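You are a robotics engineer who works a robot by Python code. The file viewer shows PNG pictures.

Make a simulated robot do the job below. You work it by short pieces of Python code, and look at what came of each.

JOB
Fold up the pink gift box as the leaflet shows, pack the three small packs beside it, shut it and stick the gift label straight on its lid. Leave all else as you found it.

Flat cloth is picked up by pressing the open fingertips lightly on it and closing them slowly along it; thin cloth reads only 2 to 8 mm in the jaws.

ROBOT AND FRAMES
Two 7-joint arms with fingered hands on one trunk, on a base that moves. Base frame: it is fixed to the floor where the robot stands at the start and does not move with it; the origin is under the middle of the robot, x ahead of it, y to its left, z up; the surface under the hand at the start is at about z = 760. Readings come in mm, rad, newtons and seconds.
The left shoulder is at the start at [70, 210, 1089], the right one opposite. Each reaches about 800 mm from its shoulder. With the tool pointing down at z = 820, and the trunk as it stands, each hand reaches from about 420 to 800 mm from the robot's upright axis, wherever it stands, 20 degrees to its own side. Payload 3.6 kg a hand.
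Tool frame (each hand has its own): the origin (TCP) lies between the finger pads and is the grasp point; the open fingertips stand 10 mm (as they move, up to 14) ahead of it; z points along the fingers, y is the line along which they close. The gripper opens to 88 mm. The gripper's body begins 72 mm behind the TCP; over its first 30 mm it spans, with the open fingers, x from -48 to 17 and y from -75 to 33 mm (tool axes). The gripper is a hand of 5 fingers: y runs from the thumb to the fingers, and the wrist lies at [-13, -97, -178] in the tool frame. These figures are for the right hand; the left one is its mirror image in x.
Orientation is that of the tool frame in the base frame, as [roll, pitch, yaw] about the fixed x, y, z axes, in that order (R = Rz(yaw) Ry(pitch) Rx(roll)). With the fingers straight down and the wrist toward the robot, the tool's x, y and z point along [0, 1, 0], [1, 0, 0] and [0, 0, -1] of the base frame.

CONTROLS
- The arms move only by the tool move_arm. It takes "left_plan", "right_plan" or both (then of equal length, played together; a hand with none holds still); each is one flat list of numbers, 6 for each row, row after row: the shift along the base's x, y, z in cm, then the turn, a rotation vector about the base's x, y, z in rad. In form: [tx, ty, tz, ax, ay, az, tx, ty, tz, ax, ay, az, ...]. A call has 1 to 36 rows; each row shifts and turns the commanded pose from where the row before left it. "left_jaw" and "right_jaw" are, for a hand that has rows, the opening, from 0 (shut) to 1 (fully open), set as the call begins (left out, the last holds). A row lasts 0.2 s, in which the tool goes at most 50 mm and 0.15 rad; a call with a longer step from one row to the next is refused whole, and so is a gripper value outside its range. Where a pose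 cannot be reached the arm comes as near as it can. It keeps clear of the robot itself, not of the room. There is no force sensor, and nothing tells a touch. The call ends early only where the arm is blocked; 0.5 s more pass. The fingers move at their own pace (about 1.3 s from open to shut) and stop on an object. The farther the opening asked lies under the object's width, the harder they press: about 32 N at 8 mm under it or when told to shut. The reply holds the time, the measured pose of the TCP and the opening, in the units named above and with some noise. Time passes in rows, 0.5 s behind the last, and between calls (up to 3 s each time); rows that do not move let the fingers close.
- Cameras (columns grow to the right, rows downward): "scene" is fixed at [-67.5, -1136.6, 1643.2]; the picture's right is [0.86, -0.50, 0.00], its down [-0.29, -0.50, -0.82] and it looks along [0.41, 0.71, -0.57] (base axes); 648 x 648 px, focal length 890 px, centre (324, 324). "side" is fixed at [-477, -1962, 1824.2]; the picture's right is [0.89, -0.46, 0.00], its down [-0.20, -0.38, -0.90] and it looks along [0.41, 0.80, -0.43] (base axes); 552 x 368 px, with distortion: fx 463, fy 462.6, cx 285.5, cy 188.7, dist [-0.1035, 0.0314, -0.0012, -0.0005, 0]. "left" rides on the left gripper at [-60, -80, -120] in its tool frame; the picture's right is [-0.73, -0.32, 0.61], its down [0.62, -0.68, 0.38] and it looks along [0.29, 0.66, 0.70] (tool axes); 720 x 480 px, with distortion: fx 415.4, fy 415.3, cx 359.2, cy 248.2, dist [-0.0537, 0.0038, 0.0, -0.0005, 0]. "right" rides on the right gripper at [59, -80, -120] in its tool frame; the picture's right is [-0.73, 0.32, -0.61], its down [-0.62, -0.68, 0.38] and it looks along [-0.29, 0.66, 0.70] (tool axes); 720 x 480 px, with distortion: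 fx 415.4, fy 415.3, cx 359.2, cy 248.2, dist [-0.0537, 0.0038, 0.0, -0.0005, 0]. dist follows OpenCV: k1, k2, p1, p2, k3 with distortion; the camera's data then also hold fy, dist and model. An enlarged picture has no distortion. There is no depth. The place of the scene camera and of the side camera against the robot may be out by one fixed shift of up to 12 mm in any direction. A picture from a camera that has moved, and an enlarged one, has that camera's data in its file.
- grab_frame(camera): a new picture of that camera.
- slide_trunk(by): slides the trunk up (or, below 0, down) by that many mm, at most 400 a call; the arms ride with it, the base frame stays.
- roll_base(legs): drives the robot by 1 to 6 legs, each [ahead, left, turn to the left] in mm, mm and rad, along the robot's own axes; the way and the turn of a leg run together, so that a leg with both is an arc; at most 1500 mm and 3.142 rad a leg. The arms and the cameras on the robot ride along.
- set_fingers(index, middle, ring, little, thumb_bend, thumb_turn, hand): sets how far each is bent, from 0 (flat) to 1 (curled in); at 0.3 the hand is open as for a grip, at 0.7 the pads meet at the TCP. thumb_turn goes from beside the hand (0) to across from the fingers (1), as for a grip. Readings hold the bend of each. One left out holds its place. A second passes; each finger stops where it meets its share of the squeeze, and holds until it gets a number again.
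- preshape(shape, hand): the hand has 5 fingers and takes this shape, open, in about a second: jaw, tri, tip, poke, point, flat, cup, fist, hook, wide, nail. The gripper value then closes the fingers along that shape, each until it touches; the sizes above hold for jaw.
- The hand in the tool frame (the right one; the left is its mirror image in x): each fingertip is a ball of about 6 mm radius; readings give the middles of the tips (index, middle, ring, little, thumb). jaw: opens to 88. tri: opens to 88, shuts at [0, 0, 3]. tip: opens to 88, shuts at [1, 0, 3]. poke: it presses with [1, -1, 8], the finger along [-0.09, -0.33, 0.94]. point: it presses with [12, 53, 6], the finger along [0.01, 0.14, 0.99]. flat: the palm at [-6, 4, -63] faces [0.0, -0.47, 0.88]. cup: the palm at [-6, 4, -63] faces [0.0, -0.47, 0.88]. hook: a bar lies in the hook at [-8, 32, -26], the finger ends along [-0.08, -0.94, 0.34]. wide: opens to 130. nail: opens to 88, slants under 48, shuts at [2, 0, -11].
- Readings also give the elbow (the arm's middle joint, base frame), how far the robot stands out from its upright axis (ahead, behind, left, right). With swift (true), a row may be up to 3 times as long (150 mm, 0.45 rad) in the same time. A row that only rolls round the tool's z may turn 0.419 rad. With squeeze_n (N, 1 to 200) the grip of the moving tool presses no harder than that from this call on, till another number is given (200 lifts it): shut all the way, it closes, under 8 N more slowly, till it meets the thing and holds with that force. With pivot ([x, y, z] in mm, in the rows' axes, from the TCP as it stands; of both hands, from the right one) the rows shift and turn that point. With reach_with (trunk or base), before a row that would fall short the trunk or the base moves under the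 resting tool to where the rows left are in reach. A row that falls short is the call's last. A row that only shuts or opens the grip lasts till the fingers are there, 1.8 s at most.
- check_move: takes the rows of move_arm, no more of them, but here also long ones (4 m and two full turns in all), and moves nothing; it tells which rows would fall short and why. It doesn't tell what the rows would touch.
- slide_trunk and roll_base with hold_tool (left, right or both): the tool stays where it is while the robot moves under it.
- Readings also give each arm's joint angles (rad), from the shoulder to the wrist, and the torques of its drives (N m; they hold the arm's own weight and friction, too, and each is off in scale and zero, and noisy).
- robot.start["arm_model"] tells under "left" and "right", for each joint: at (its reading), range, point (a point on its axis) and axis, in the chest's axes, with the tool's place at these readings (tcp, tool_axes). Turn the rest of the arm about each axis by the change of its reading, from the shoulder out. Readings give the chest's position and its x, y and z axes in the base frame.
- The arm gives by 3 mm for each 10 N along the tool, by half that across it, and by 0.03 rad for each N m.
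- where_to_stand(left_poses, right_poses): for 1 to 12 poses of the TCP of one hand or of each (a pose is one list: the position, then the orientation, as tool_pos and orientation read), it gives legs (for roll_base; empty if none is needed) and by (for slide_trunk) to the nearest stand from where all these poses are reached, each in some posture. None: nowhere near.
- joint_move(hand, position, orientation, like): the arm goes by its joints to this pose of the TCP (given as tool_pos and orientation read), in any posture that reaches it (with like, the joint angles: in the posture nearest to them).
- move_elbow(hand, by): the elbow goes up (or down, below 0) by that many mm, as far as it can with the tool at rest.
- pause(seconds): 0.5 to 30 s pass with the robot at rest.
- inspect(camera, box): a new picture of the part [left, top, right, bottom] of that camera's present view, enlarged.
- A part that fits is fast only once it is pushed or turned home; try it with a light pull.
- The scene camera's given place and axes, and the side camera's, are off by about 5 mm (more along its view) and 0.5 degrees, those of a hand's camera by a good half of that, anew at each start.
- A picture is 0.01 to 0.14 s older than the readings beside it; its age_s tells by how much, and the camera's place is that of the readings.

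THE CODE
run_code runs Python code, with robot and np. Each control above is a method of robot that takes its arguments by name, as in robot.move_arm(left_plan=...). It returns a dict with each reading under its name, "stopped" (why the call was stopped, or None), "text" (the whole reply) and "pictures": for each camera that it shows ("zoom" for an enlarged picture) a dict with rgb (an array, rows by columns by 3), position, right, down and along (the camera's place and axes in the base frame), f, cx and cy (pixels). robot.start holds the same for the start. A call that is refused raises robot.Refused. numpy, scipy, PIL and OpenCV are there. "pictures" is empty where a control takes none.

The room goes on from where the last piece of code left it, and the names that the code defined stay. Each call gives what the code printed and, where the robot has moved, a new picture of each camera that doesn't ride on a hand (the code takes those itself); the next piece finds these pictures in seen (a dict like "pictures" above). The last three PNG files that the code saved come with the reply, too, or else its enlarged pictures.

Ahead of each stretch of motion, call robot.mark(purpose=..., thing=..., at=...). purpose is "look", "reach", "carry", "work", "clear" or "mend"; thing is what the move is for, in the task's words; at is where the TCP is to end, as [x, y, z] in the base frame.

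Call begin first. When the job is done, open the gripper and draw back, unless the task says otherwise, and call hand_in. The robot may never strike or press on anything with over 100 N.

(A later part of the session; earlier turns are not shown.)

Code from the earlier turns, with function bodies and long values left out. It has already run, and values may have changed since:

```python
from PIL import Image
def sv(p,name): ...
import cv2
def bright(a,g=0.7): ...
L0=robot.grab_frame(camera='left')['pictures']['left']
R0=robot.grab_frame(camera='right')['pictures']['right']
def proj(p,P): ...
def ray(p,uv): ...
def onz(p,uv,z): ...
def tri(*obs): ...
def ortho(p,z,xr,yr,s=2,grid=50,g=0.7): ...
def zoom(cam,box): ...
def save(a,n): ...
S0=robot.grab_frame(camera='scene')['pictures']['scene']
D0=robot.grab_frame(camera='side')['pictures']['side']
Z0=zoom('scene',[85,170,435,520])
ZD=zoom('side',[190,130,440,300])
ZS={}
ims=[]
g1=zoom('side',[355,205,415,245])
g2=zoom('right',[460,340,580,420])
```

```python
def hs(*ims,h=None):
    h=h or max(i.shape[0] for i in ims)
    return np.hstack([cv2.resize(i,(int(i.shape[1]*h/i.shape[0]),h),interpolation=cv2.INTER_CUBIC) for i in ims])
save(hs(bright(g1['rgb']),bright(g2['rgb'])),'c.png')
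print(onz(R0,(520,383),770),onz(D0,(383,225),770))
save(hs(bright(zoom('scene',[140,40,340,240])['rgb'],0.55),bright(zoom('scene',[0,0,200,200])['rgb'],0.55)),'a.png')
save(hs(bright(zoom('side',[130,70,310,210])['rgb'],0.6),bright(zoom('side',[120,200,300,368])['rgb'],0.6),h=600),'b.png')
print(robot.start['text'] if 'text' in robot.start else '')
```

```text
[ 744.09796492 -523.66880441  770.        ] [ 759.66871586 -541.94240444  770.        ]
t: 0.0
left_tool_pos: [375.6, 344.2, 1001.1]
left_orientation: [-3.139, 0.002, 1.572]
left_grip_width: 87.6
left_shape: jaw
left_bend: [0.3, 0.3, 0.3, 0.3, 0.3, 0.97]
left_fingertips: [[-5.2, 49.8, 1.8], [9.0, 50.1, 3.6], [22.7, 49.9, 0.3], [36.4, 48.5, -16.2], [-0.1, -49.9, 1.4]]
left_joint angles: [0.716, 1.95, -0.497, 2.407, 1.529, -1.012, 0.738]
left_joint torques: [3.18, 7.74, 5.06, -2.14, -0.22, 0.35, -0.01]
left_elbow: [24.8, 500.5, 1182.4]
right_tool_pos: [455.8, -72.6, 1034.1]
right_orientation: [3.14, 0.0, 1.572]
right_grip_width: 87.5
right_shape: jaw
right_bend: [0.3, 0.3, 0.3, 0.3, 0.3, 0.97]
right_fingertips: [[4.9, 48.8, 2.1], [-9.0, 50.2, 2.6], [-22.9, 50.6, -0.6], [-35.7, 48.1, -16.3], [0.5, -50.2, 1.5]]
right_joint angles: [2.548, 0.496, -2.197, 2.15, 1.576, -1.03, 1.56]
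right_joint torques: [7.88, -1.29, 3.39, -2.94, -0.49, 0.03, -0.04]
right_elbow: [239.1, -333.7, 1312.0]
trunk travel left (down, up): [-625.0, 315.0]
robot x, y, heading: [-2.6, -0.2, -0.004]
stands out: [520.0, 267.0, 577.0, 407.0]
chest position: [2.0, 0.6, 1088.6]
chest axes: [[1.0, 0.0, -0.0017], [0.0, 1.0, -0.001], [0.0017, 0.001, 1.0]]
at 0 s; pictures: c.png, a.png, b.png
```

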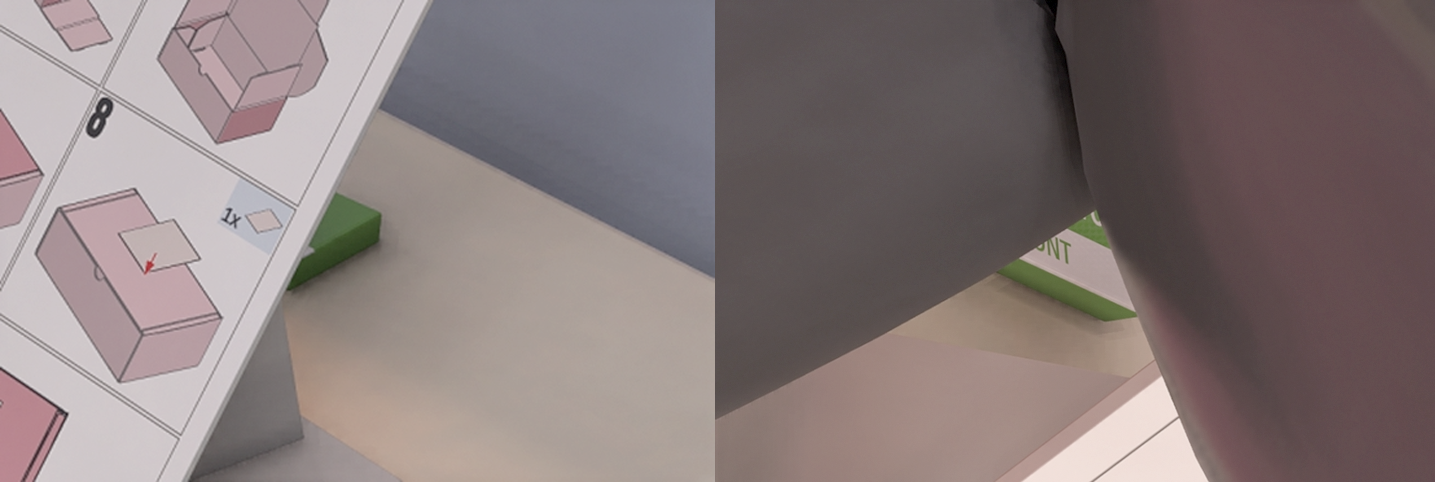

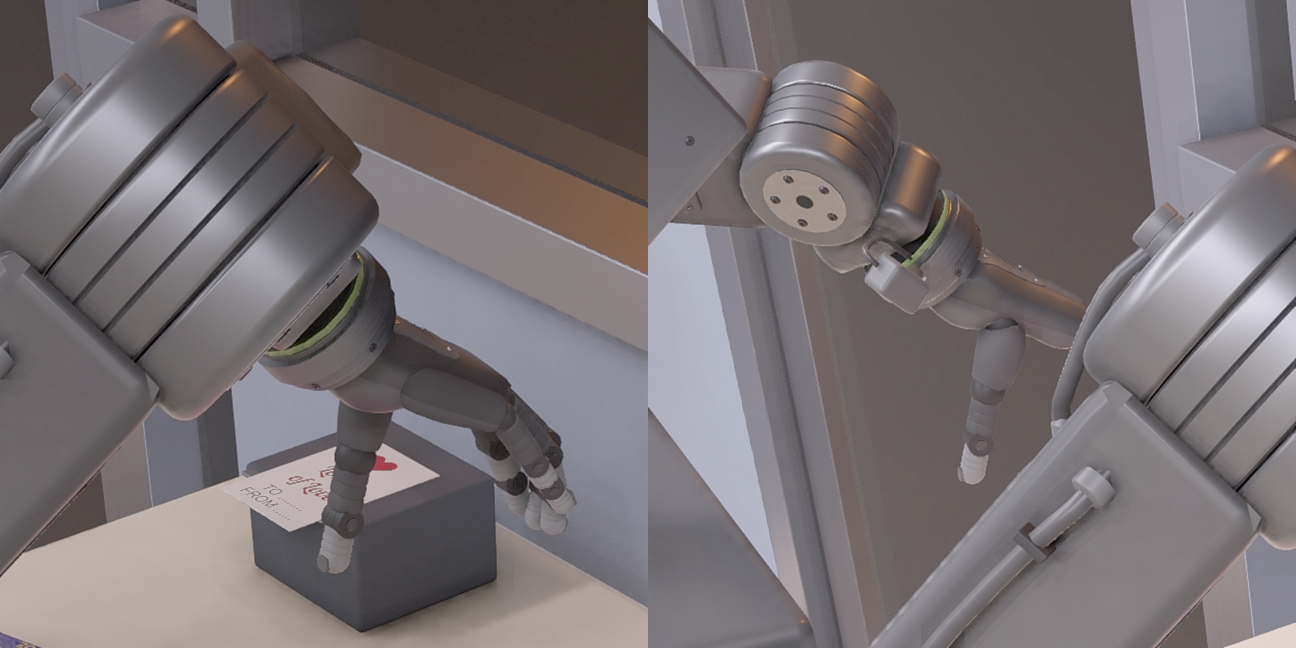

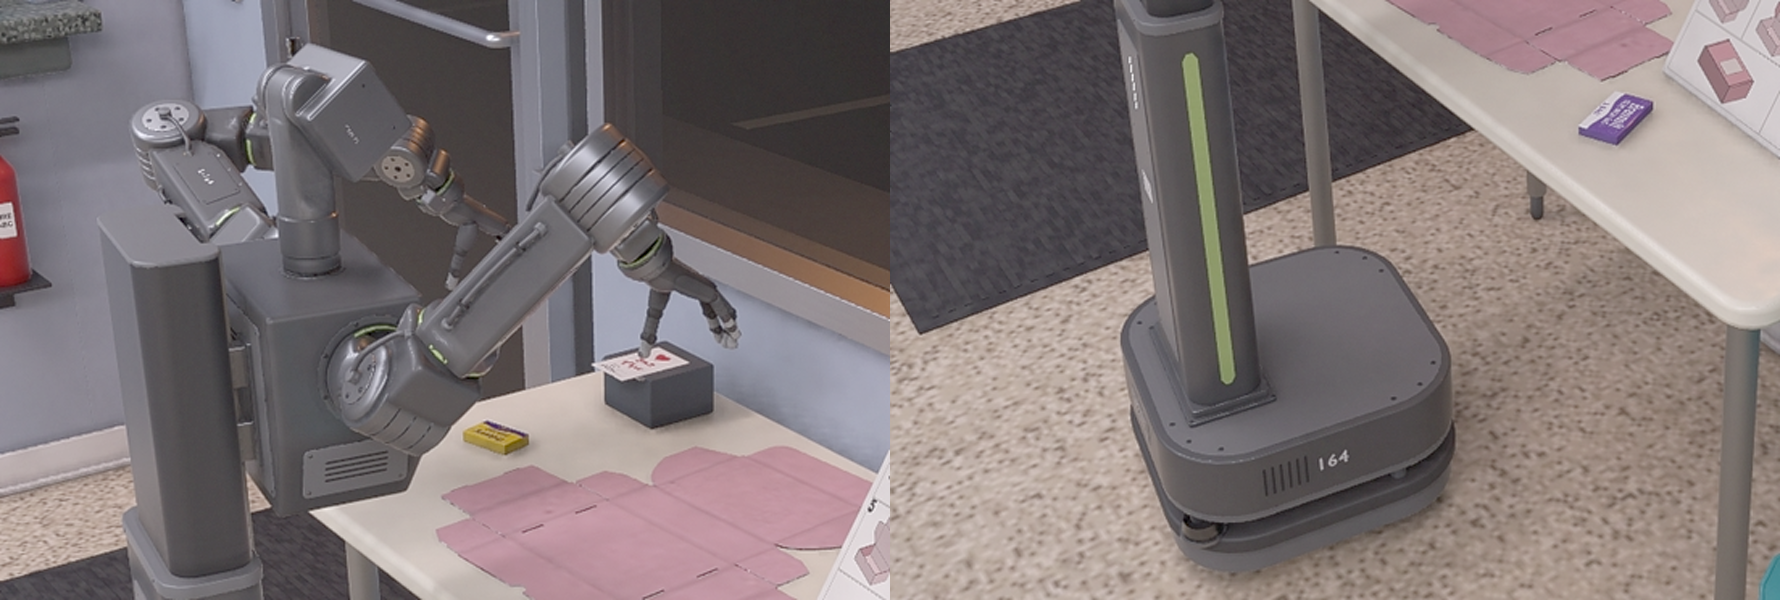

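```python
def mosaic(cam,box,n=108):
    # big picture, 6x
    l,t,r,b=box; tiles=[]
    for y in range(t,b,n-8):
        for x in range(l,r,n-8):
            x0=min(x,648-n); y0=min(y,648-n); tiles.append(zoom(cam,[x0,y0,x0+n,y0+n]))
    return tiles
T0=mosaic('scene',[90,235,440,460])
def Rz(a): c,s=np.cos(a),np.sin(a); return np.array([[c,-s,0],[s,c,0],[0,0,1.]])
def Rx(a): c,s=np.cos(a),np.sin(a); return np.array([[1.,0,0],[0,c,-s],[0,s,c]])
def Ry(a): c,s=np.cos(a),np.sin(a); return np.array([[c,0,s],[0,1.,0],[-s,0,c]])
def orthoB(ps,c,ang,z,ur,vr,s=2,grid=20,g=0.7,lab=True):
    if isinstance(ps,dict): ps=[ps]
    us=ur[1]-(np.arange(int((ur[1]-ur[0])*s))+.5)/s; vs=vr[1]-(np.arange(int((vr[1]-vr[0])*s))+.5)/s
    U,V=np.meshgrid(us,vs,indexing='ij'); P=np.stack([U,V,np.full_like(U,z)],-1)@Rz(ang).T+np.array([c[0],c[1],0])
    out=np.zeros(U.shape+(3,),np.uint8)
    for p in ps:
        uv=proj(p,P).astype(np.float32)-0.5; H,W=p['rgb'].shape[:2]
        m=(uv[...,0]>2)&(uv[...,0]<W-3)&(uv[...,1]>2)&(uv[...,1]<H-3)&(((P-np.array(p['position']))@np.array(p['along']))>1)
        im=cv2.remap(p['rgb'],uv[...,0],uv[...,1],cv2.INTER_CUBIC); out[m]=im[m]
    im=np.ascontiguousarray(bright(out,g))
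    if grid:
        for x in np.arange(np.ceil(ur[0]/grid)*grid,ur[1],grid):
            r=int(round((ur[1]-x)*s)); cv2.putText(im,str(int(x)),(0,r+4),0,0.4,(0,255,255),1)
            for y in np.arange(np.ceil(vr[0]/grid)*grid,vr[1],grid):
                cc=int(round((vr[1]-y)*s)); cv2.drawMarker(im,(cc,r),(0,255,255),cv2.MARKER_CROSS,3,1)
        for y in np.arange(np.ceil(vr[0]/grid)*grid,vr[1],grid):
            cc=int(round((vr[1]-y)*s)); cv2.putText(im,str(int(y)),(cc-14,12),0,0.35,(0,255,255),1)
    return im
im=orthoB(T0,(396,-31),np.radians(14.7),763,(-170,400),(-300,300),2.4,g=1.0)
im=np.clip((im.astype(float)-40)*2,0,255).astype(np.uint8)
save(im,'a.png')
```

```text
at 0 s; pictures: a.png
```

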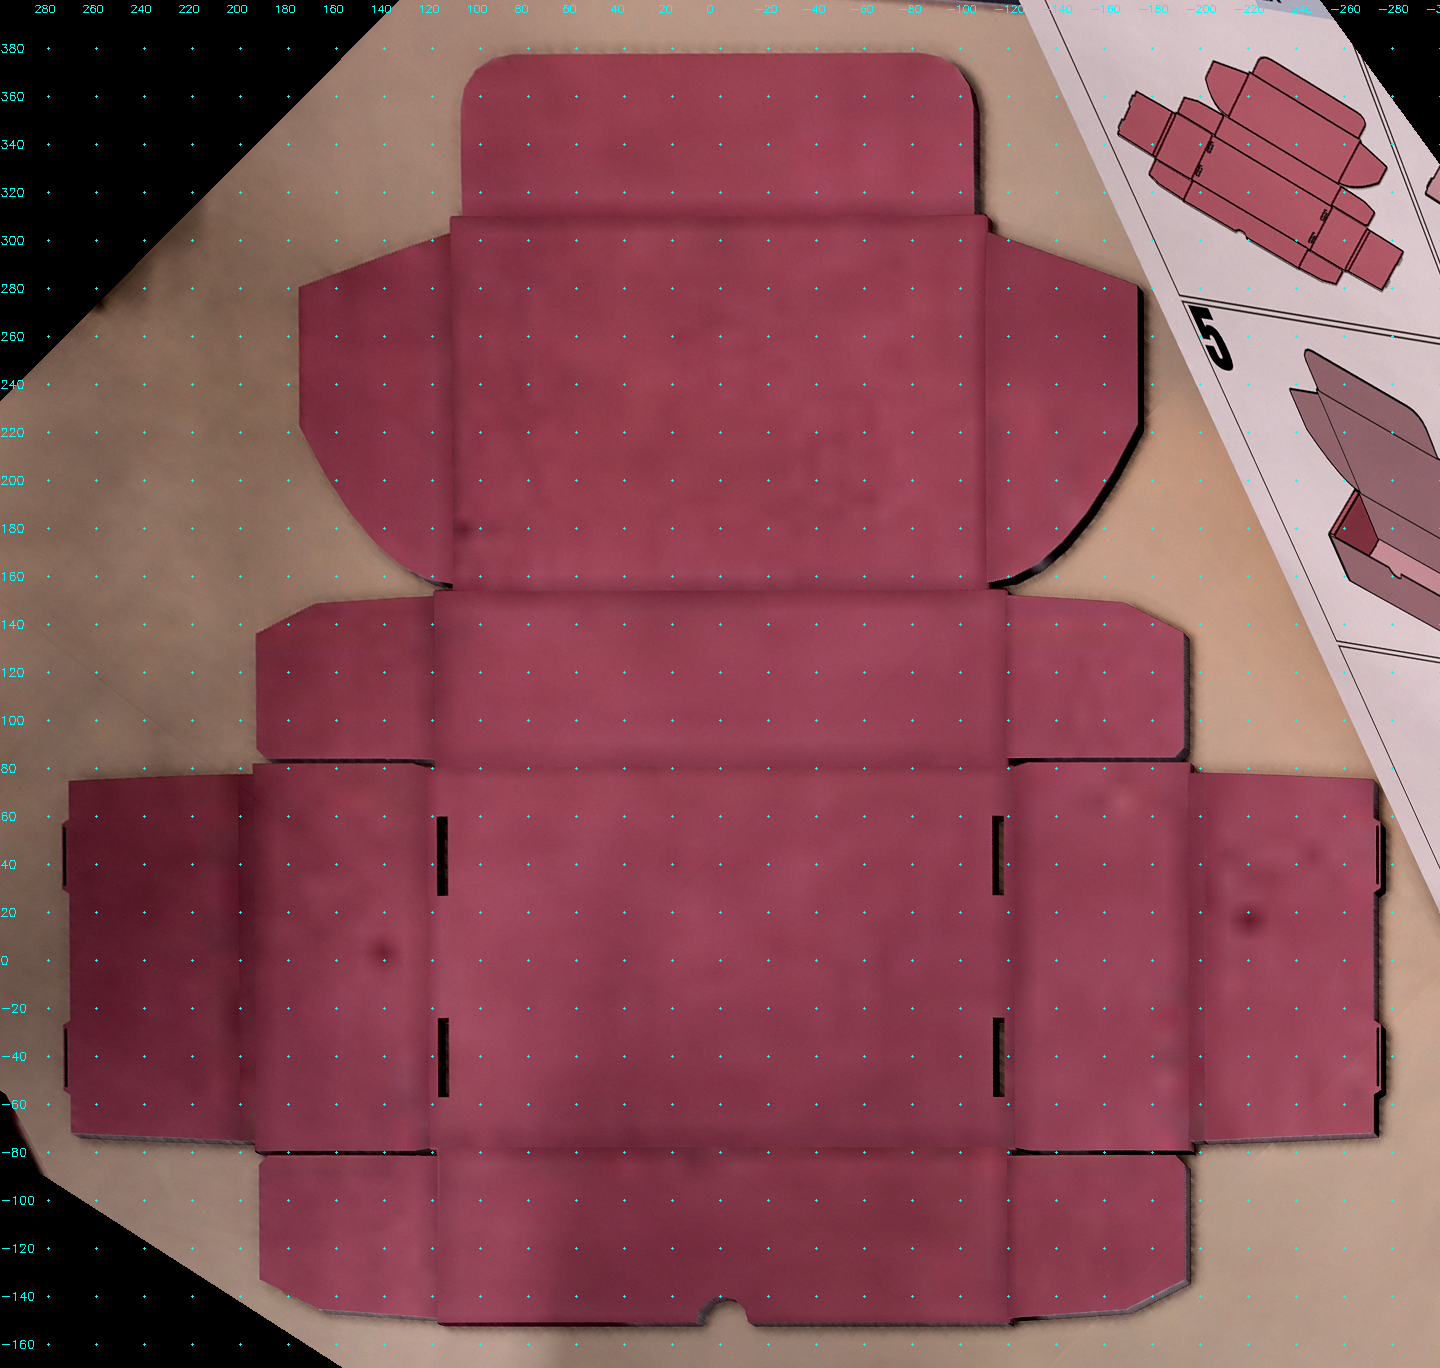

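```python
from scipy.spatial.transform import Rotation as Rot
from scipy.optimize import least_squares
AM=robot.start['arm_model']
def rpy2R(o): return Rot.from_euler('xyz',o).as_matrix()
def R2rpy(R): return Rot.from_matrix(R).as_euler('xyz')
def rv(ax,a): return Rot.from_rotvec(np.asarray(ax,float)/np.linalg.norm(ax)*a).as_matrix()
def rod(k,a):
    K=np.array([[0,-k[2],k[1]],[k[2],0,-k[0]],[-k[1],k[0],0]]); return np.eye(3)+np.sin(a)*K+(1-np.cos(a))*K@K
_A={h:(np.array(AM[h]['at']),np.array(AM[h]['point'],float),np.array([np.array(a)/np.linalg.norm(a) for a in AM[h]['axis']]),np.array(AM[h]['tcp'],float),np.array(AM[h]['tool_axes'],float).T,np.array(AM[h]['range'])) for h in('left','right')}
def fk(h,q):
    at,pts,ax,tcp,TA,_=_A[h]; R=np.eye(3);t=np.zeros(3);P=[];X=[]
    for i in range(7):
        P.append(R@pts[i]+t);X.append(R@ax[i])
        Ri=rod(ax[i],q[i]-at[i]); t=R@(pts[i]-Ri@pts[i])+t; R=R@Ri
    return R@tcp+t,R@TA,np.array(P),np.array(X)
ST=robot.start
def pose(h,r=None):
    r=r or ST; return np.array(r[h+'_tool_pos'],float),rpy2R(r[h+'_orientation'])
def tips(h,r=None):
    r=r or ST; p,R=pose(h,r); return np.array(r[h+'_fingertips'])@R.T+p
print(tips('right'),tips('left'))
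za=zoom('scene',[220,140,328,248]); zb=zoom('scene',[50,60,158,168]); zc=zoom('side',[250,105,310,165])
def dots(p,P,g=0.55,r=6,col=(0,255,0),im=None):
    im=np.ascontiguousarray(bright(p['rgb'],g)) if im is None else im
    for X in np.atleast_2d(P):
        d=(X-np.array(p['position']))@np.array(p['along'])
        if d<5: continue
        u=proj(p,X)-0.5
        if np.abs(u).max()<1e4: cv2.circle(im,(int(u[0]*8),int(u[1]*8)),max(8,int(8*r*p['f']/d)),col,1,cv2.LINE_AA,3)
    return im
save(hs(dots(za,tips('right')),dots(zb,tips('left'))),'a.png')
save(hs(dots(R0,tips('right')),dots(L0,tips('left'))),'b.png')
save(dots(zc,tips('right')),'c.png')
print('leaflet TL',tri((S0,(459.5,249)),(D0,(330.5,162.5))),'BL',tri((S0,(370,435)),(D0,(302,219))),'BR',tri((S0,(594,634)),(D0,(361,263))))
```

```text
[[ 504.59734933  -67.64126036 1032.07772413]
 [ 506.01487392  -81.53956419 1031.57995447]
 [ 506.42650769  -95.43907879 1034.78058748]
 [ 503.91691505 -108.24210879 1050.47658593]
 [ 405.60188717  -72.16042179 1032.52005073]] [[ 425.40139351  339.05609305  999.1812959 ]
 [ 425.67963773  353.25280831  997.35212777]
 [ 425.47169606  366.95914155 1000.62522863]
 [ 424.09795047  380.69047769 1017.10136989]
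 [ 325.69669758  344.03739159  999.82958052]]
leaflet TL (array([ 605.3, -328.7, 1034.4]), [7.8, 7.8]) BL (array([ 452.5, -351.7,  789.4]), [10.2, 10.2]) BR (array([ 498.6, -749.5,  776.7]), [10.5, 10.5])
at 0 s; pictures: a.png, b.png, c.png
```

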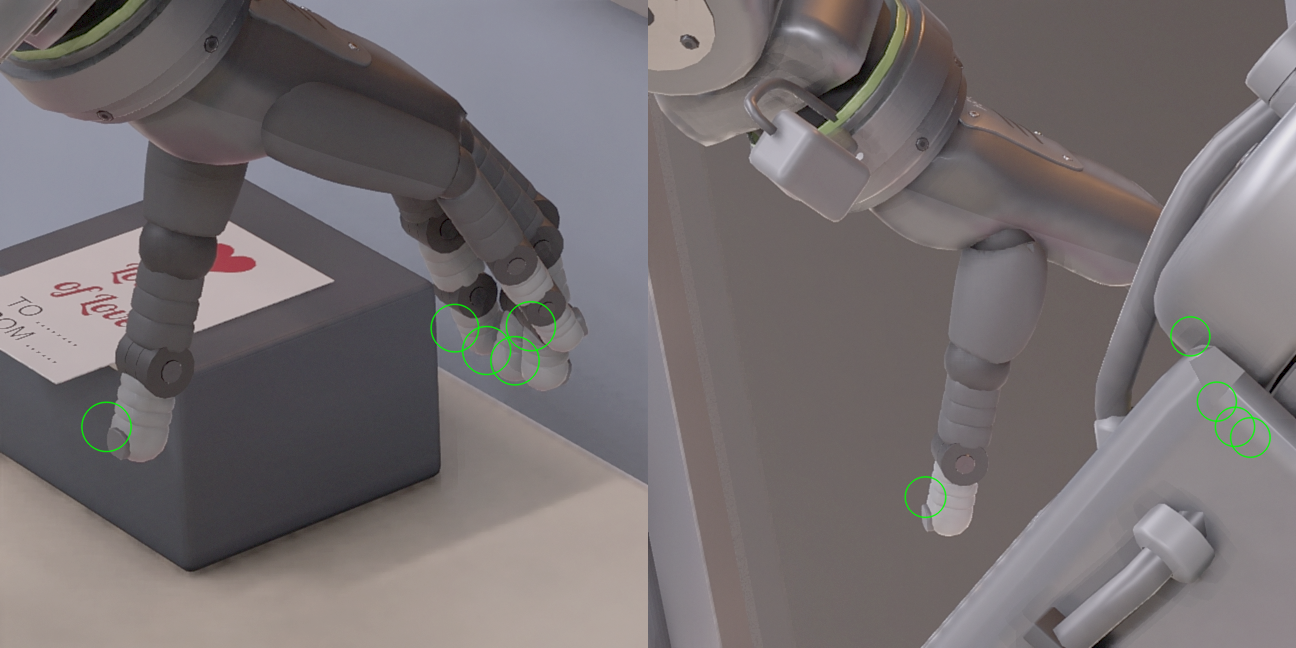

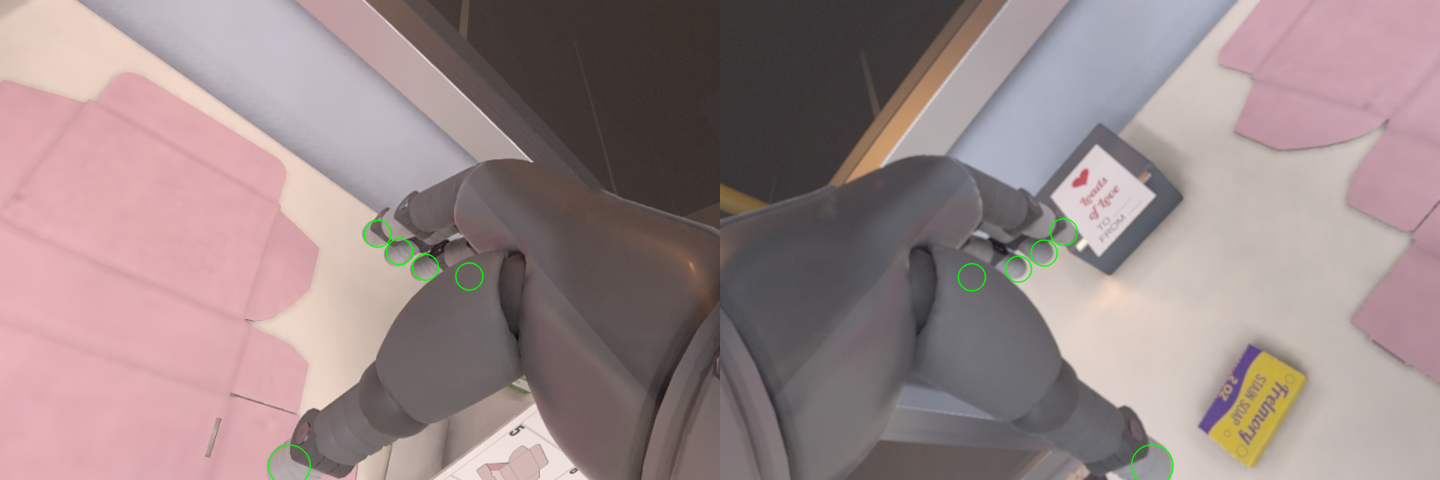

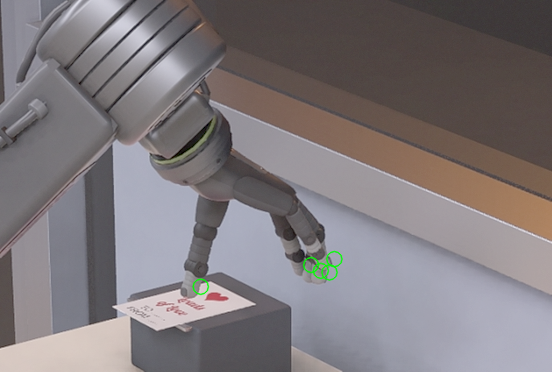

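```python
from scipy.ndimage import map_coordinates
TH=2.8
half=[(376.4,0),(376.4,84),None,(352,106.9),(310,106.9),None,(301.4,112.5),(279,174.6),(221.4,174.6),None,(150.2,122),(146.8,168.3),(134.7,193.2),(86.8,193.2),None,(76.5,203),(73.5,271.5),(60,271.5),None,(24,271.5),(-24,271.5),None,(-60,271.5),(-73.5,271.5),(-76.5,203),None,(-86.8,193.2),(-134.7,193.2),(-146.8,168.3),(-150.2,122),None,(-152.3,117),(-152.3,14)]
segs=[]
for a,b in zip(half[:-1],half[1:]):
    if a is None or b is None: continue
    for sg in(1,-1): segs.append((np.array([a[0],sg*a[1]]),np.array([b[0],sg*b[1]]),sg))
OUT=[]
for a,b,sg in segs:
    L=np.linalg.norm(b-a); t=(b-a)/L; n=np.array([t[1],-t[0]])*sg
    for s in np.arange(4,L-3,6): OUT.append((a+t*s,n))
OP=np.array([o[0] for o in OUT]); ON=np.array([o[1] for o in OUT])
def camfix(p,c):
    # c: 3 shift (camera axes, mm), 3 rot (camera axes, rad)
    A=np.array([p['right'],p['down'],p['along']],float).T
    U,_,Vt=np.linalg.svd(A);A=U@Vt
    q=dict(p); q['position']=np.array(p['position'],float)+A@c[:3]; A2=A@Rot.from_rotvec(c[3:6]).as_matrix()
    q['right'],q['down'],q['along']=A2.T; return q
def b2w(P,bp):
    P=np.asarray(P,float); return P@Rz(bp[2]).T+np.array([bp[0],bp[1],bp[3]])
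def edges(p,bp,rng=8):
    f=p['rgb'].astype(float); red=(f[...,0]-f[...,1])/(f.sum(-1)+10); red=cv2.GaussianBlur(red,(0,0),0.8)
    H,W=red.shape; res=[]; ts=np.arange(-rng,rng+.01,0.1)
    for i in range(len(OP)):
        P=np.c_[OP[i]+ts[:,None]*ON[i],np.full(len(ts),TH)]; uv=proj(p,b2w(P,bp))
        if uv.min()<3 or uv[:,0].max()>W-3 or uv[:,1].max()>H-3: continue
        s=map_coordinates(red,[uv[:,1]-.5,uv[:,0]-.5],order=1)
        a,b=s[:10].mean(),s[-10:].mean()
        if a<0.10 or b>0.075 or a-b<0.05: continue
        k=np.nonzero(s<(a+b)/2)[0][0]
        if (s[k:]>(a+b)/2).any(): continue
        res.append((i,uv[k]))
    return res
bp=np.array([397.3,-31.2,np.radians(14.8),760.])
print('normal check',OP[0],ON[0],OP[-1],ON[-1])
CAL={k:np.zeros(6) for k in('scene','side','left','right')}
ZD2=zoom('side',[210,165,320,228]); ZR=zoom('right',[0,50,360,290]); 
pics=[('scene',Z0),('side',ZD2),('left',L0),('right',R0)]
init={'scene':bp,'side':bp+[-19,9,0,0],'left':bp+[-7,3,0,0],'right':bp+[-9,1,0,0]}
E={k:edges(p,init[k]) for k,p in pics}; print({k:len(v) for k,v in E.items()})
```

```text
normal check [376.4   4. ] [ 1. -0.] [-152.3  -23. ] [-1.  0.]
{'scene': 245, 'side': 217, 'left': 66, 'right': 85}
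at 0 s; pictures: 051_zoom.png, 052_zoom.png
```

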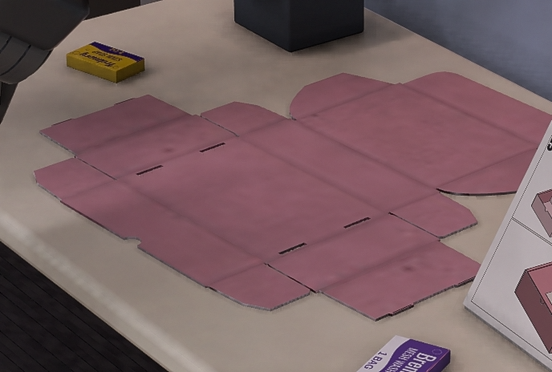

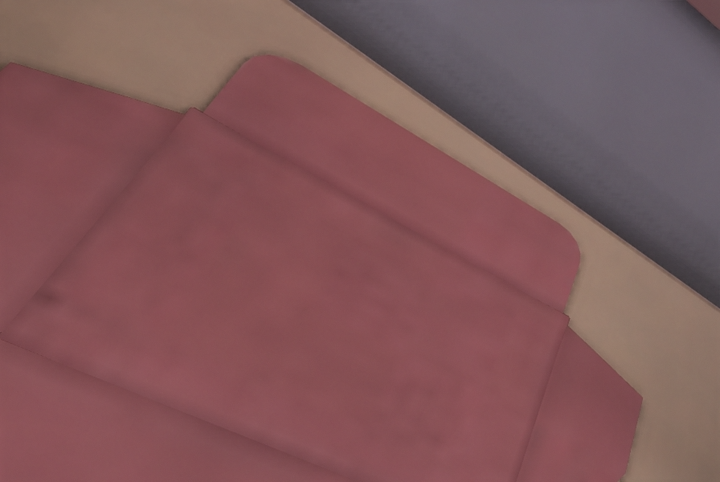

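```python
zr1=zoom('right',[340,180,490,280]); zr2=zoom('right',[240,380,390,480]); zl1=zoom('left',[230,180,380,280]); zl2=zoom('left',[330,380,480,480])
save(np.vstack([hs(dots(zr1,tips('right')),dots(zr2,tips('right'))),hs(dots(zl1,tips('left')),dots(zl2,tips('left')))]),'a.png')
print(zr1['rgb'].shape)
```

```text
(482, 720, 3)
at 0 s; pictures: a.png
```

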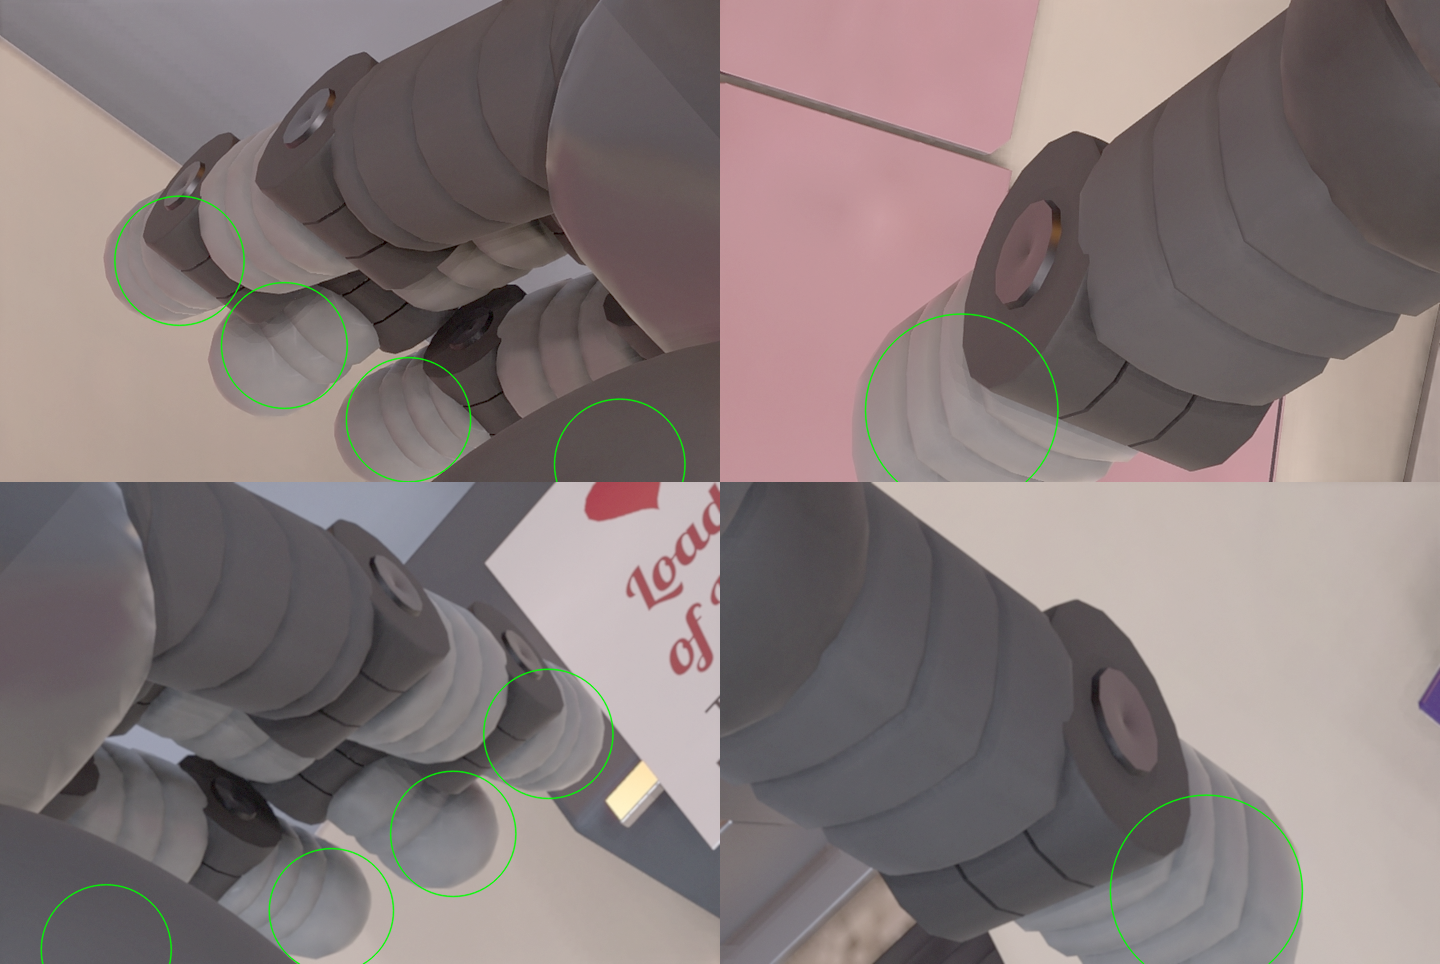

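```python
JAW=np.array([[5,49.3,2],[-9,50.1,3],[-22.9,50.2,0],[-36,48.2,-16.2],[0.2,-50,1.3]])
def ntips(h,r,T=JAW):
    p,R=pose(h,r); T=T*([1,1,1] if h=='right' else [-1,1,1]); return T@R.T+p
tr,tl=ntips('right',ST),ntips('left',ST)
PT=[('scene',za,tr[4],(138,434)),('scene',za,tr[2],(545,366)),('scene',zb,tl[4],(302,514)),('side',zc,tr[4],(189,290)),('side',zc,tr[2],(319,276)),
('right',zr1,tr[1],(270,353)),('right',zr1,tr[2],(397,428)),('right',zr1,tr[0],(168,258)),('right',zr2,tr[4],(235,420)),
('left',zl1,tl[1],(437,344)),('left',zl1,tl[2],(310,415)),('left',zl1,tl[0],(541,248)),('left',zl2,tl[4],(480,408))]
names=['scene','side','left','right']
def perr(p,X,uv):
    d=(X-p['position'])@p['along']; return (proj(p,X)-np.array(uv))*d/p['f']
def onzv(p,uvs,z): return np.array([onz(p,uv,z) for uv in uvs])
def und(p,uvs):
    uvs=np.array(uvs,float); x=(uvs[:,0]-p['cx'])/p['f']; y=(uvs[:,1]-p['cy'])/p.get('fy',p['f'])
    q=np.c_[x,y]
    if p.get('dist') is not None: q=cv2.undistortPoints(q[:,None],np.eye(3),np.array(p['dist'],float))[:,0]
    return np.c_[q,np.ones(len(q))]
EU={k:(np.array([e[0] for e in E[k]]),und(p,[e[1] for e in E[k]])) for k,p in pics}
def res(x):
    b=x[:4]; sc=x[4:7]; cal={n:x[7+6*i:13+6*i] for i,n in enumerate(names)}; r=[]
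    for k,p in pics:
        q=camfix(p,cal[k]); idx,N=EU[k]; D=N@np.array([q['right'],q['down'],q['along']])
        P=q['position']+D*((b[3]+TH-q['position'][2])/D[:,2])[:,None]
        B=((P-[b[0],b[1],0])@Rz(b[2]))[:,:2]
        M=OP[idx]*(1+sc[:2])
        r.append((((B-M)*ON[idx]).sum(1)-sc[2])/(3.0 if k=='side' else 1.2))
    for k,p,X,uv in PT: r.append(perr(camfix(p,cal[k]),X,uv)/(0.7 if k!='side' else 1.2))
    for n in names:
        s=np.array([8,8,10,.009,.009,.009]) if n in('scene','side') else np.array([2,2,2,.005,.005,.005])
        r.append(cal[n]/s)
    r.append([(b[3]-760)/5,sc[0]/.01,sc[1]/.01,sc[2]/.3])
    return np.concatenate(r)
x0=np.r_[bp,np.zeros(3),np.zeros(24)]
s=least_squares(res,x0,loss='soft_l1',x_scale=np.r_[1,1,.01,1,.01,.01,1,np.tile([1,1,1,.003,.003,.003],4)])
np.set_printoptions(precision=3,suppress=True,linewidth=160)
print(s.x[:7],np.degrees(s.x[2])); 
for i,n in enumerate(names): CAL[n]=s.x[7+6*i:13+6*i]; print(n,CAL[n])
r=res(s.x); print(np.sqrt((r**2).mean()), r[-54:-28])
C=np.linalg.inv(s.jac.T@s.jac); print(np.sqrt(np.diag(C))[:7])
BP=s.x[:4].copy()
```

```text
[390.343 -23.241   0.248 760.632  -0.007   0.007   0.422] 14.236072334643891
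scene [-6.841 -0.807  2.013  0.    -0.002  0.009]
side [ 1.741 -0.121  3.293  0.001  0.004 -0.001]
left [ 1.01   1.072  0.889  0.001 -0.    -0.001]
right [ 0.795  0.346 -0.331  0.004  0.     0.002]
0.4171217648887416 [ 0.321  0.065 -0.24   0.384 -1.127 -0.814 -0.221  0.168 -1.427  0.694  0.286 -0.166 -0.424  0.077  0.473  0.301  0.18  -0.786  0.212 -0.443  0.834  0.446
 -0.197  0.017 -0.51  -0.376]
[0.56  0.855 0.002 0.879 0.003 0.002 0.175]
at 0 s; pictures: none, as the robot has not moved
```

```python
def fx(p,cam): return camfix(p,CAL[cam])
def Z(cam,box): return fx(zoom(cam,box),cam)
def G(cam): return fx(robot.grab_frame(camera=cam)['pictures'][cam],cam)
im=orthoB([fx(t,'scene') for t in T0],BP[:2],BP[2],BP[3]+TH,(-170,400),(-300,300),2.4,g=1.0)
im=np.clip((im.astype(float)-40)*2,0,255).astype(np.uint8)
save(im,'a.png')
S0c,D0c,L0c,R0c=fx(S0,'scene'),fx(D0,'side'),fx(L0,'left'),fx(R0,'right')
def w2b(P,bp=None):
    bp=BP if bp is None else bp
    return (np.asarray(P,float)-[bp[0],bp[1],bp[3]])@Rz(bp[2])
for n,a,b in [('TL',(459.5,249),(330.5,162.5)),('BL',(370,435),(302,219)),('BR',(594,634),(361,263))]:
    X,e=tri((S0c,a),(D0c,b)); print(n,X,e,w2b(X))
print('BL on table',onz(S0c,(371,437),761),w2b(onz(S0c,(371,437),761)), onz(S0c,(594,634),761))
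save(ortho(fx(ZD,'side'),761,(100,900),(-850,500),1),'b.png')
```

```text
TL [ 626.6 -300.6 1018.5] [0.6, 0.6] [ 160.794 -326.941  257.868]
BL [ 457.  -343.4  785.3] [0.0, 0.0] [ -14.123 -326.719   24.668]
BR [ 504.  -741.4  768.8] [0.1, 0.1] [ -66.442 -724.055    8.168]
BL on table [ 470.829 -325.525  761.   ] [   3.677 -312.794    0.368] [ 509.269 -737.959  761.   ]
at 0 s; pictures: a.png, b.png
```

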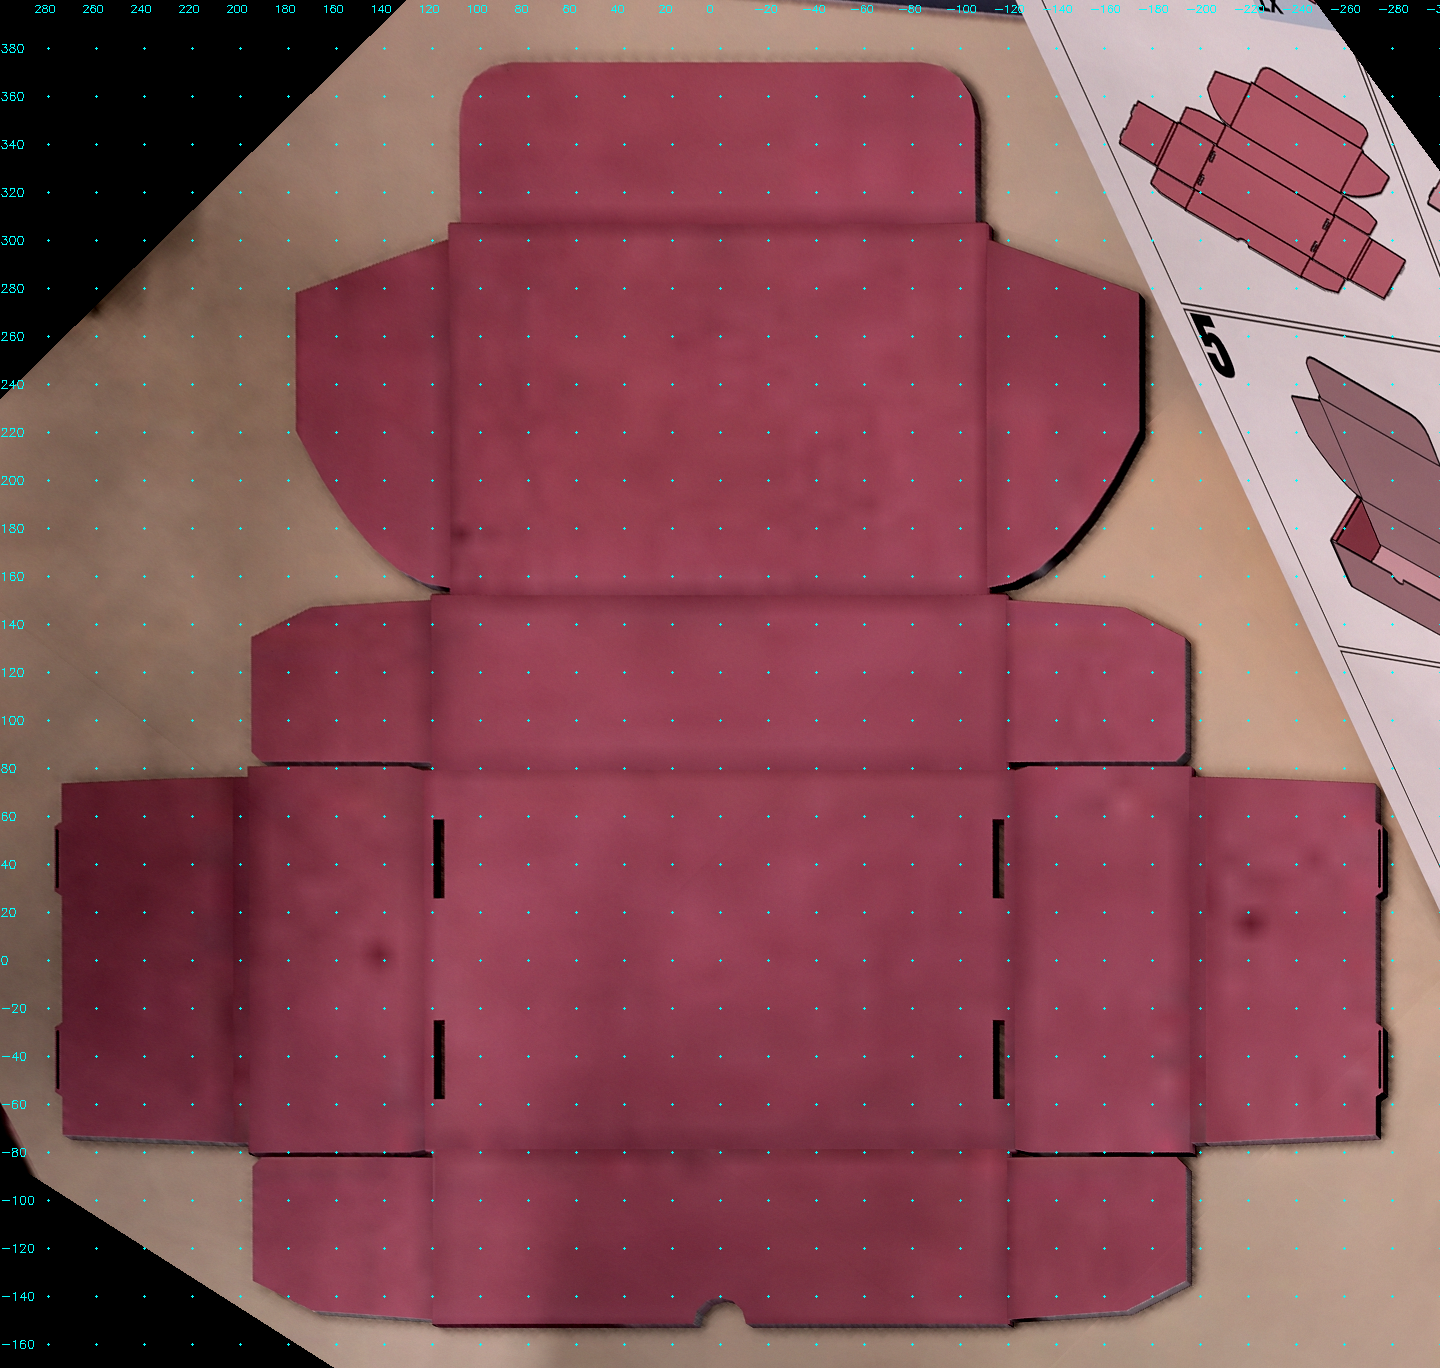

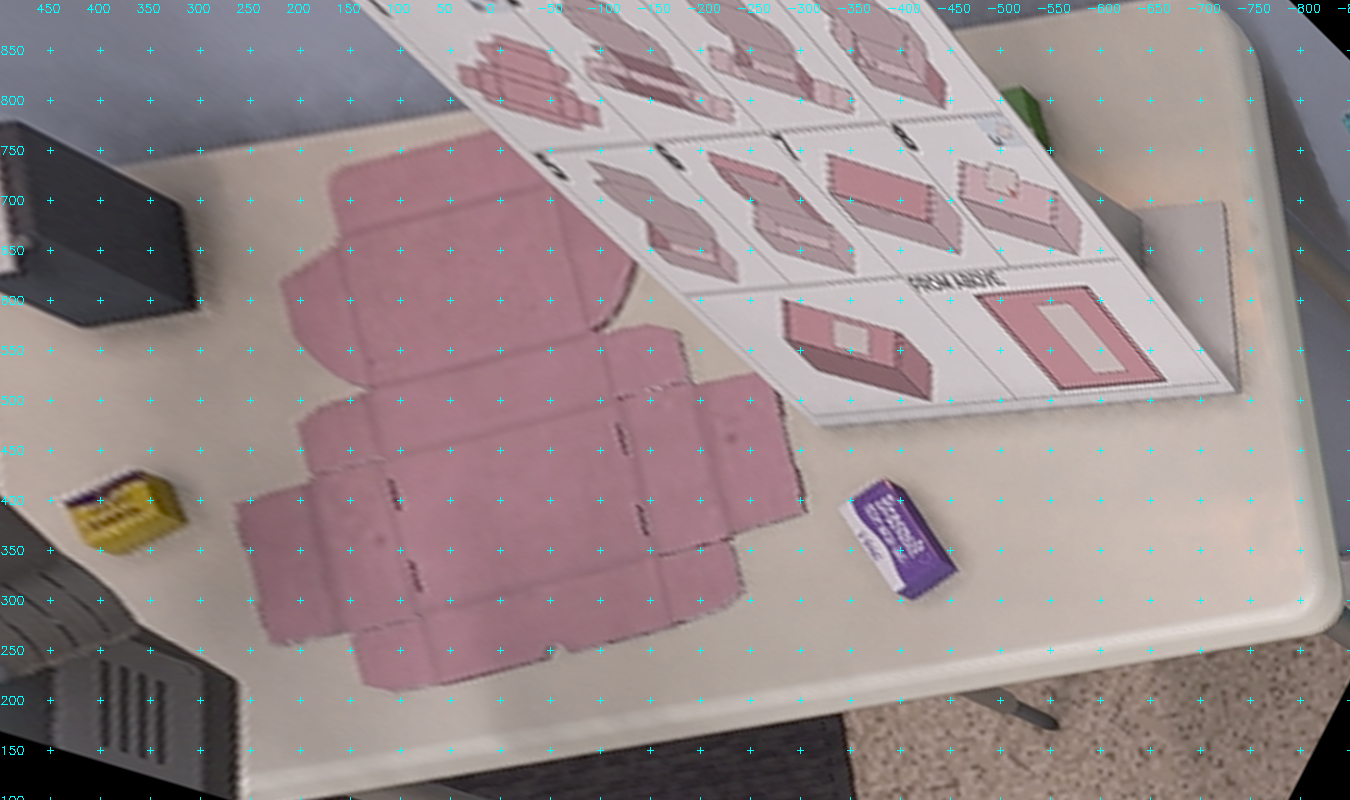

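```python
def toolpt(p,uv,h,x,r=None):
    P,R=pose(h,r); o,d=ray(p,uv); o=(o-P)@R; d=d@R; return (o+d*(x-o[0])/d[0]).round(1)
zac,zbc=fx(za,'scene'),fx(zb,'scene')
for n,uv,x in [('th tip',(138,434),0),('th IP',(155,365),1),('th MCP',(177,250),2),('th base',(195,150),3),('lit PIP',(508,262),-36),('lit MCP',(455,190),-36),('idx DIP',(468,290),5),('idx PIP',(432,225),6),('ring PIP',(533,243),-23),('mid PIP',(535,212),-9),('flange',(125,50),-13),('heel',(205,160),-30),('knuckle top',(462,110),-13)]:
    print(n,toolpt(zac,uv,'right',x))
for n,uv,x in [('th tip',(302,514),0),('th IP',(313,460),-1),('th MCP',(328,362),-2),('th base',(355,245),-3),('nail',(278,520),0),('nail end',(279,533),0),('cam',(160,170),-60),('wrist ring',(255,110),13)]:
    print('L',n,toolpt(zbc,uv,'left',x))
# triangulate with hand camera
zr1c,zr2c=fx(zr1,'right'),fx(zr2,'right')
P,R=pose('right')
for n,a,b in [('th IP',(zac,(155,365)),(zr2c,(390,330))),('th MCP',(zac,(177,250)),(R0c,(393,392))),('idx PIP',(zac,(432,225)),(zr1c,(365,180))),('idx DIP',(zac,(468,290)),(zr1c,(225,225)))]:
    X,e=tri(a,b); print(n,((X-P)@R).round(1),e)
save(hs(bright(zoom('scene',[225,185,279,239])['rgb'],.55),bright(zoom('scene',[75,110,129,164])['rgb'],.55)),'a.png')
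```

```text
th tip [  0.  -50.3   1.1]
th IP [  1.  -44.1 -15.5]
th MCP [  2.  -35.9 -43.5]
th base [  3.  -29.1 -67.4]
lit PIP [-36.   33.5 -38.4]
lit MCP [-36.   19.7 -60.7]
idx DIP [  5.   44.5 -10.7]
idx PIP [  6.   35.4 -30.4]
ring PIP [-23.   47.7 -34.4]
mid PIP [ -9.   56.2 -34.8]
flange [ -13.   -52.7 -104.4]
heel [-30.  -42.2 -81.2]
knuckle top [-13.   34.6 -68.6]
L th tip [  0.  -49.2   2.2]
L th IP [ -1.  -43.7 -14. ]
L th MCP [ -2.  -35.1 -42.8]
L th base [ -3.  -22.2 -75.9]
L nail [  0.  -56.6   2.4]
L nail end [  0.  -57.    6.4]
L cam [ -60.   -89.  -128.7]
L wrist ring [  13.   -40.5 -114.4]
th IP [  1.  -45.2 -15.3] [1.0, 1.0]
th MCP [  4.  -34.8 -42.5] [0.1, 0.1]
idx PIP [  7.3  36.3 -29.8] [0.3, 0.3]
idx DIP [ 6.8 45.3 -9.5] [0.2, 0.2]
at 0 s; pictures: a.png
```

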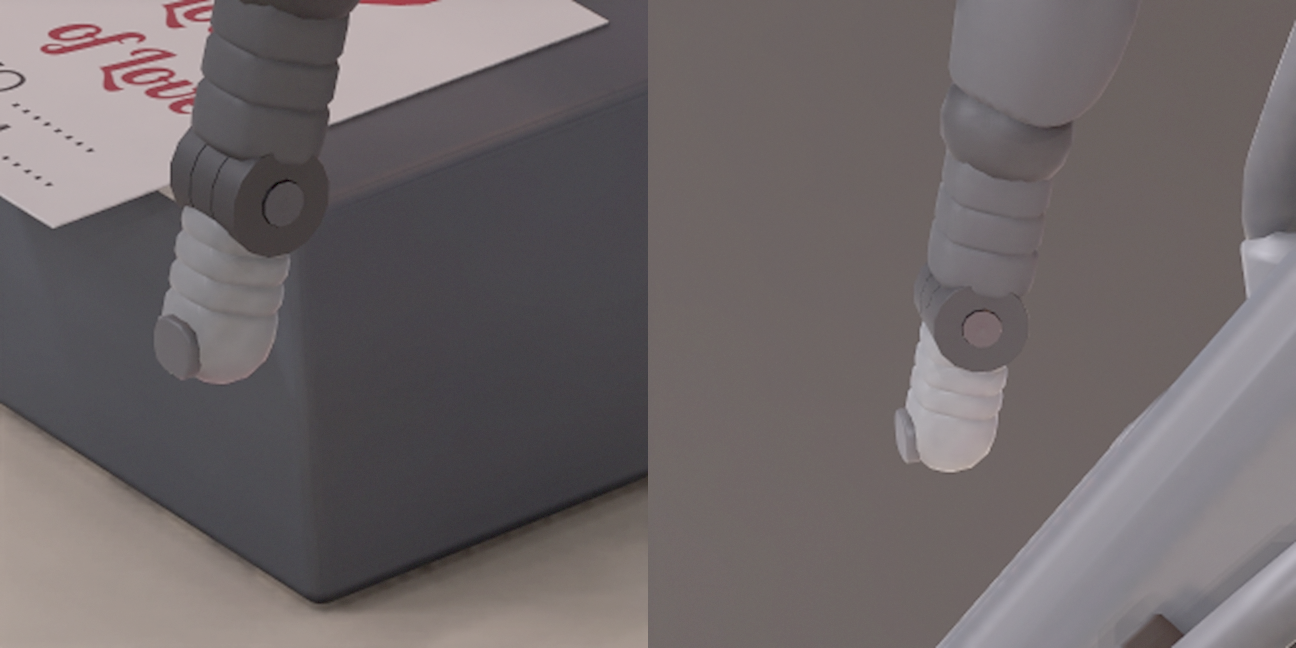

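```python
def chest(r=None):
    r=r or ST; return np.array(r['chest position'],float),np.array(r['chest axes'],float).T
def ik(h,p,R,ch=None,q0=None,n=6,seed=0,marg=0.06):
    c,CR=ch or chest(); pt=(p-c)@CR; Rt=CR.T@R; lim=_A[h][5]+[marg,-marg]
    rs=np.random.RandomState(seed); sols=[]
    for k in range(n):
        q=np.array(q0,float) if (k==0 and q0 is not None) else (np.array([0.7,1.0,-0.6,1.8,0.5,-0.5,0.]) if k<=1 else rs.uniform(lim[:,0],lim[:,1]))
        q=np.clip(q,lim[:,0],lim[:,1])
        for it in range(80):
            P,Q,J0,X=fk(h,q); e=np.r_[(pt-P)/300,Rot.from_matrix(Rt@Q.T).as_rotvec()]
            if np.abs(e).max()<1e-3: break
            J=np.vstack([np.cross(X,P-J0).T/300,X.T]); free=np.ones(7)
            for _ in range(2):
                Jf=J*free; dq=Jf.T@np.linalg.solve(Jf@Jf.T+0.002*np.eye(6),e)
                free=free*~(((q<=lim[:,0])&(dq<0))|((q>=lim[:,1])&(dq>0)))
            dq*=min(1,0.4/max(1e-9,np.abs(dq).max())); q=np.clip(q+dq,lim[:,0],lim[:,1])
        sols.append((float(np.abs(e).max()),q))
        if k==0 and q0 is not None and sols[0][0]<2e-3: break
    sols.sort(key=lambda s:s[0]); return sols[0]
DOWN=np.array([[0,1,0],[1,0,0],[0,0,-1.]]).T
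def HB(yaw=0,tilt=0,lean=0):
    # hand orientation in box frame: tilt>0: fingers point forward (thumb lower); lean about the hand's forward axis; yaw about z; degrees
    return Rz(np.radians(yaw))@Rx(np.radians(lean))@Ry(-np.radians(tilt))@DOWN
def W(pb,Rb,off=(0,0,0),bp=None):
    bp=BP if bp is None else bp
    R=Rz(bp[2])@Rb; return b2w(pb,bp)-R@np.array(off,float),R
tests={'front scoop':('right',(-160,-70,7),HB(0,25),(0,-24,-3)),'front scoop yaw':('right',(-160,-70,7),HB(25,25),(0,-24,-3)),
'lid scoop':('right',(300,-135,7),HB(0,-15),(3,24,-3)),'lid top':('right',(0,-135,200),HB(0,10),(3,24,-3)),
'hold':('left',(30,60,9),HB(-40,0),(0,0,3)),'hold2':('left',(-30,70,9),HB(-40,0),(0,0,3)),
'end scoop':('right',(-30,-282,7),HB(75,25),(0,-24,-3)),'end pinch':('right',(0,-120,25),HB(90,0),(0,0,0)),'end pinch+':('right',(0,-90,110),HB(90,0),(0,0,0))}
import time;t=time.time()
for ub in(-520,-570,-620):
  for zc in(1040,1089,1170):
    c=b2w((ub,0,0),BP);c[2]=zc; ch=(c,Rz(BP[2])); out=[]
    for k,(h,pb,Rb,off) in tests.items():
        e,q=ik(h,*W(pb,Rb,off),ch=ch,n=4)
        if e>2e-3: out.append((k,round(e*300)))
    print(ub,zc,out)
print(time.time()-t)
```

```text
-520 1040 [('front scoop', 6), ('front scoop yaw', 16), ('lid scoop', 80)]
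-520 1089 [('lid scoop', 89)]
-520 1170 [('lid scoop', 111)]
-570 1040 [('lid scoop', 125)]
-570 1089 [('lid scoop', 136)]
-570 1170 [('lid scoop', 160)]
-620 1040 [('lid scoop', 175)]
-620 1089 [('lid scoop', 185)]
-620 1170 [('lid scoop', 211), ('end scoop', 3)]
3.205148935317993
at 0 s; pictures: none, as the robot has not moved
```

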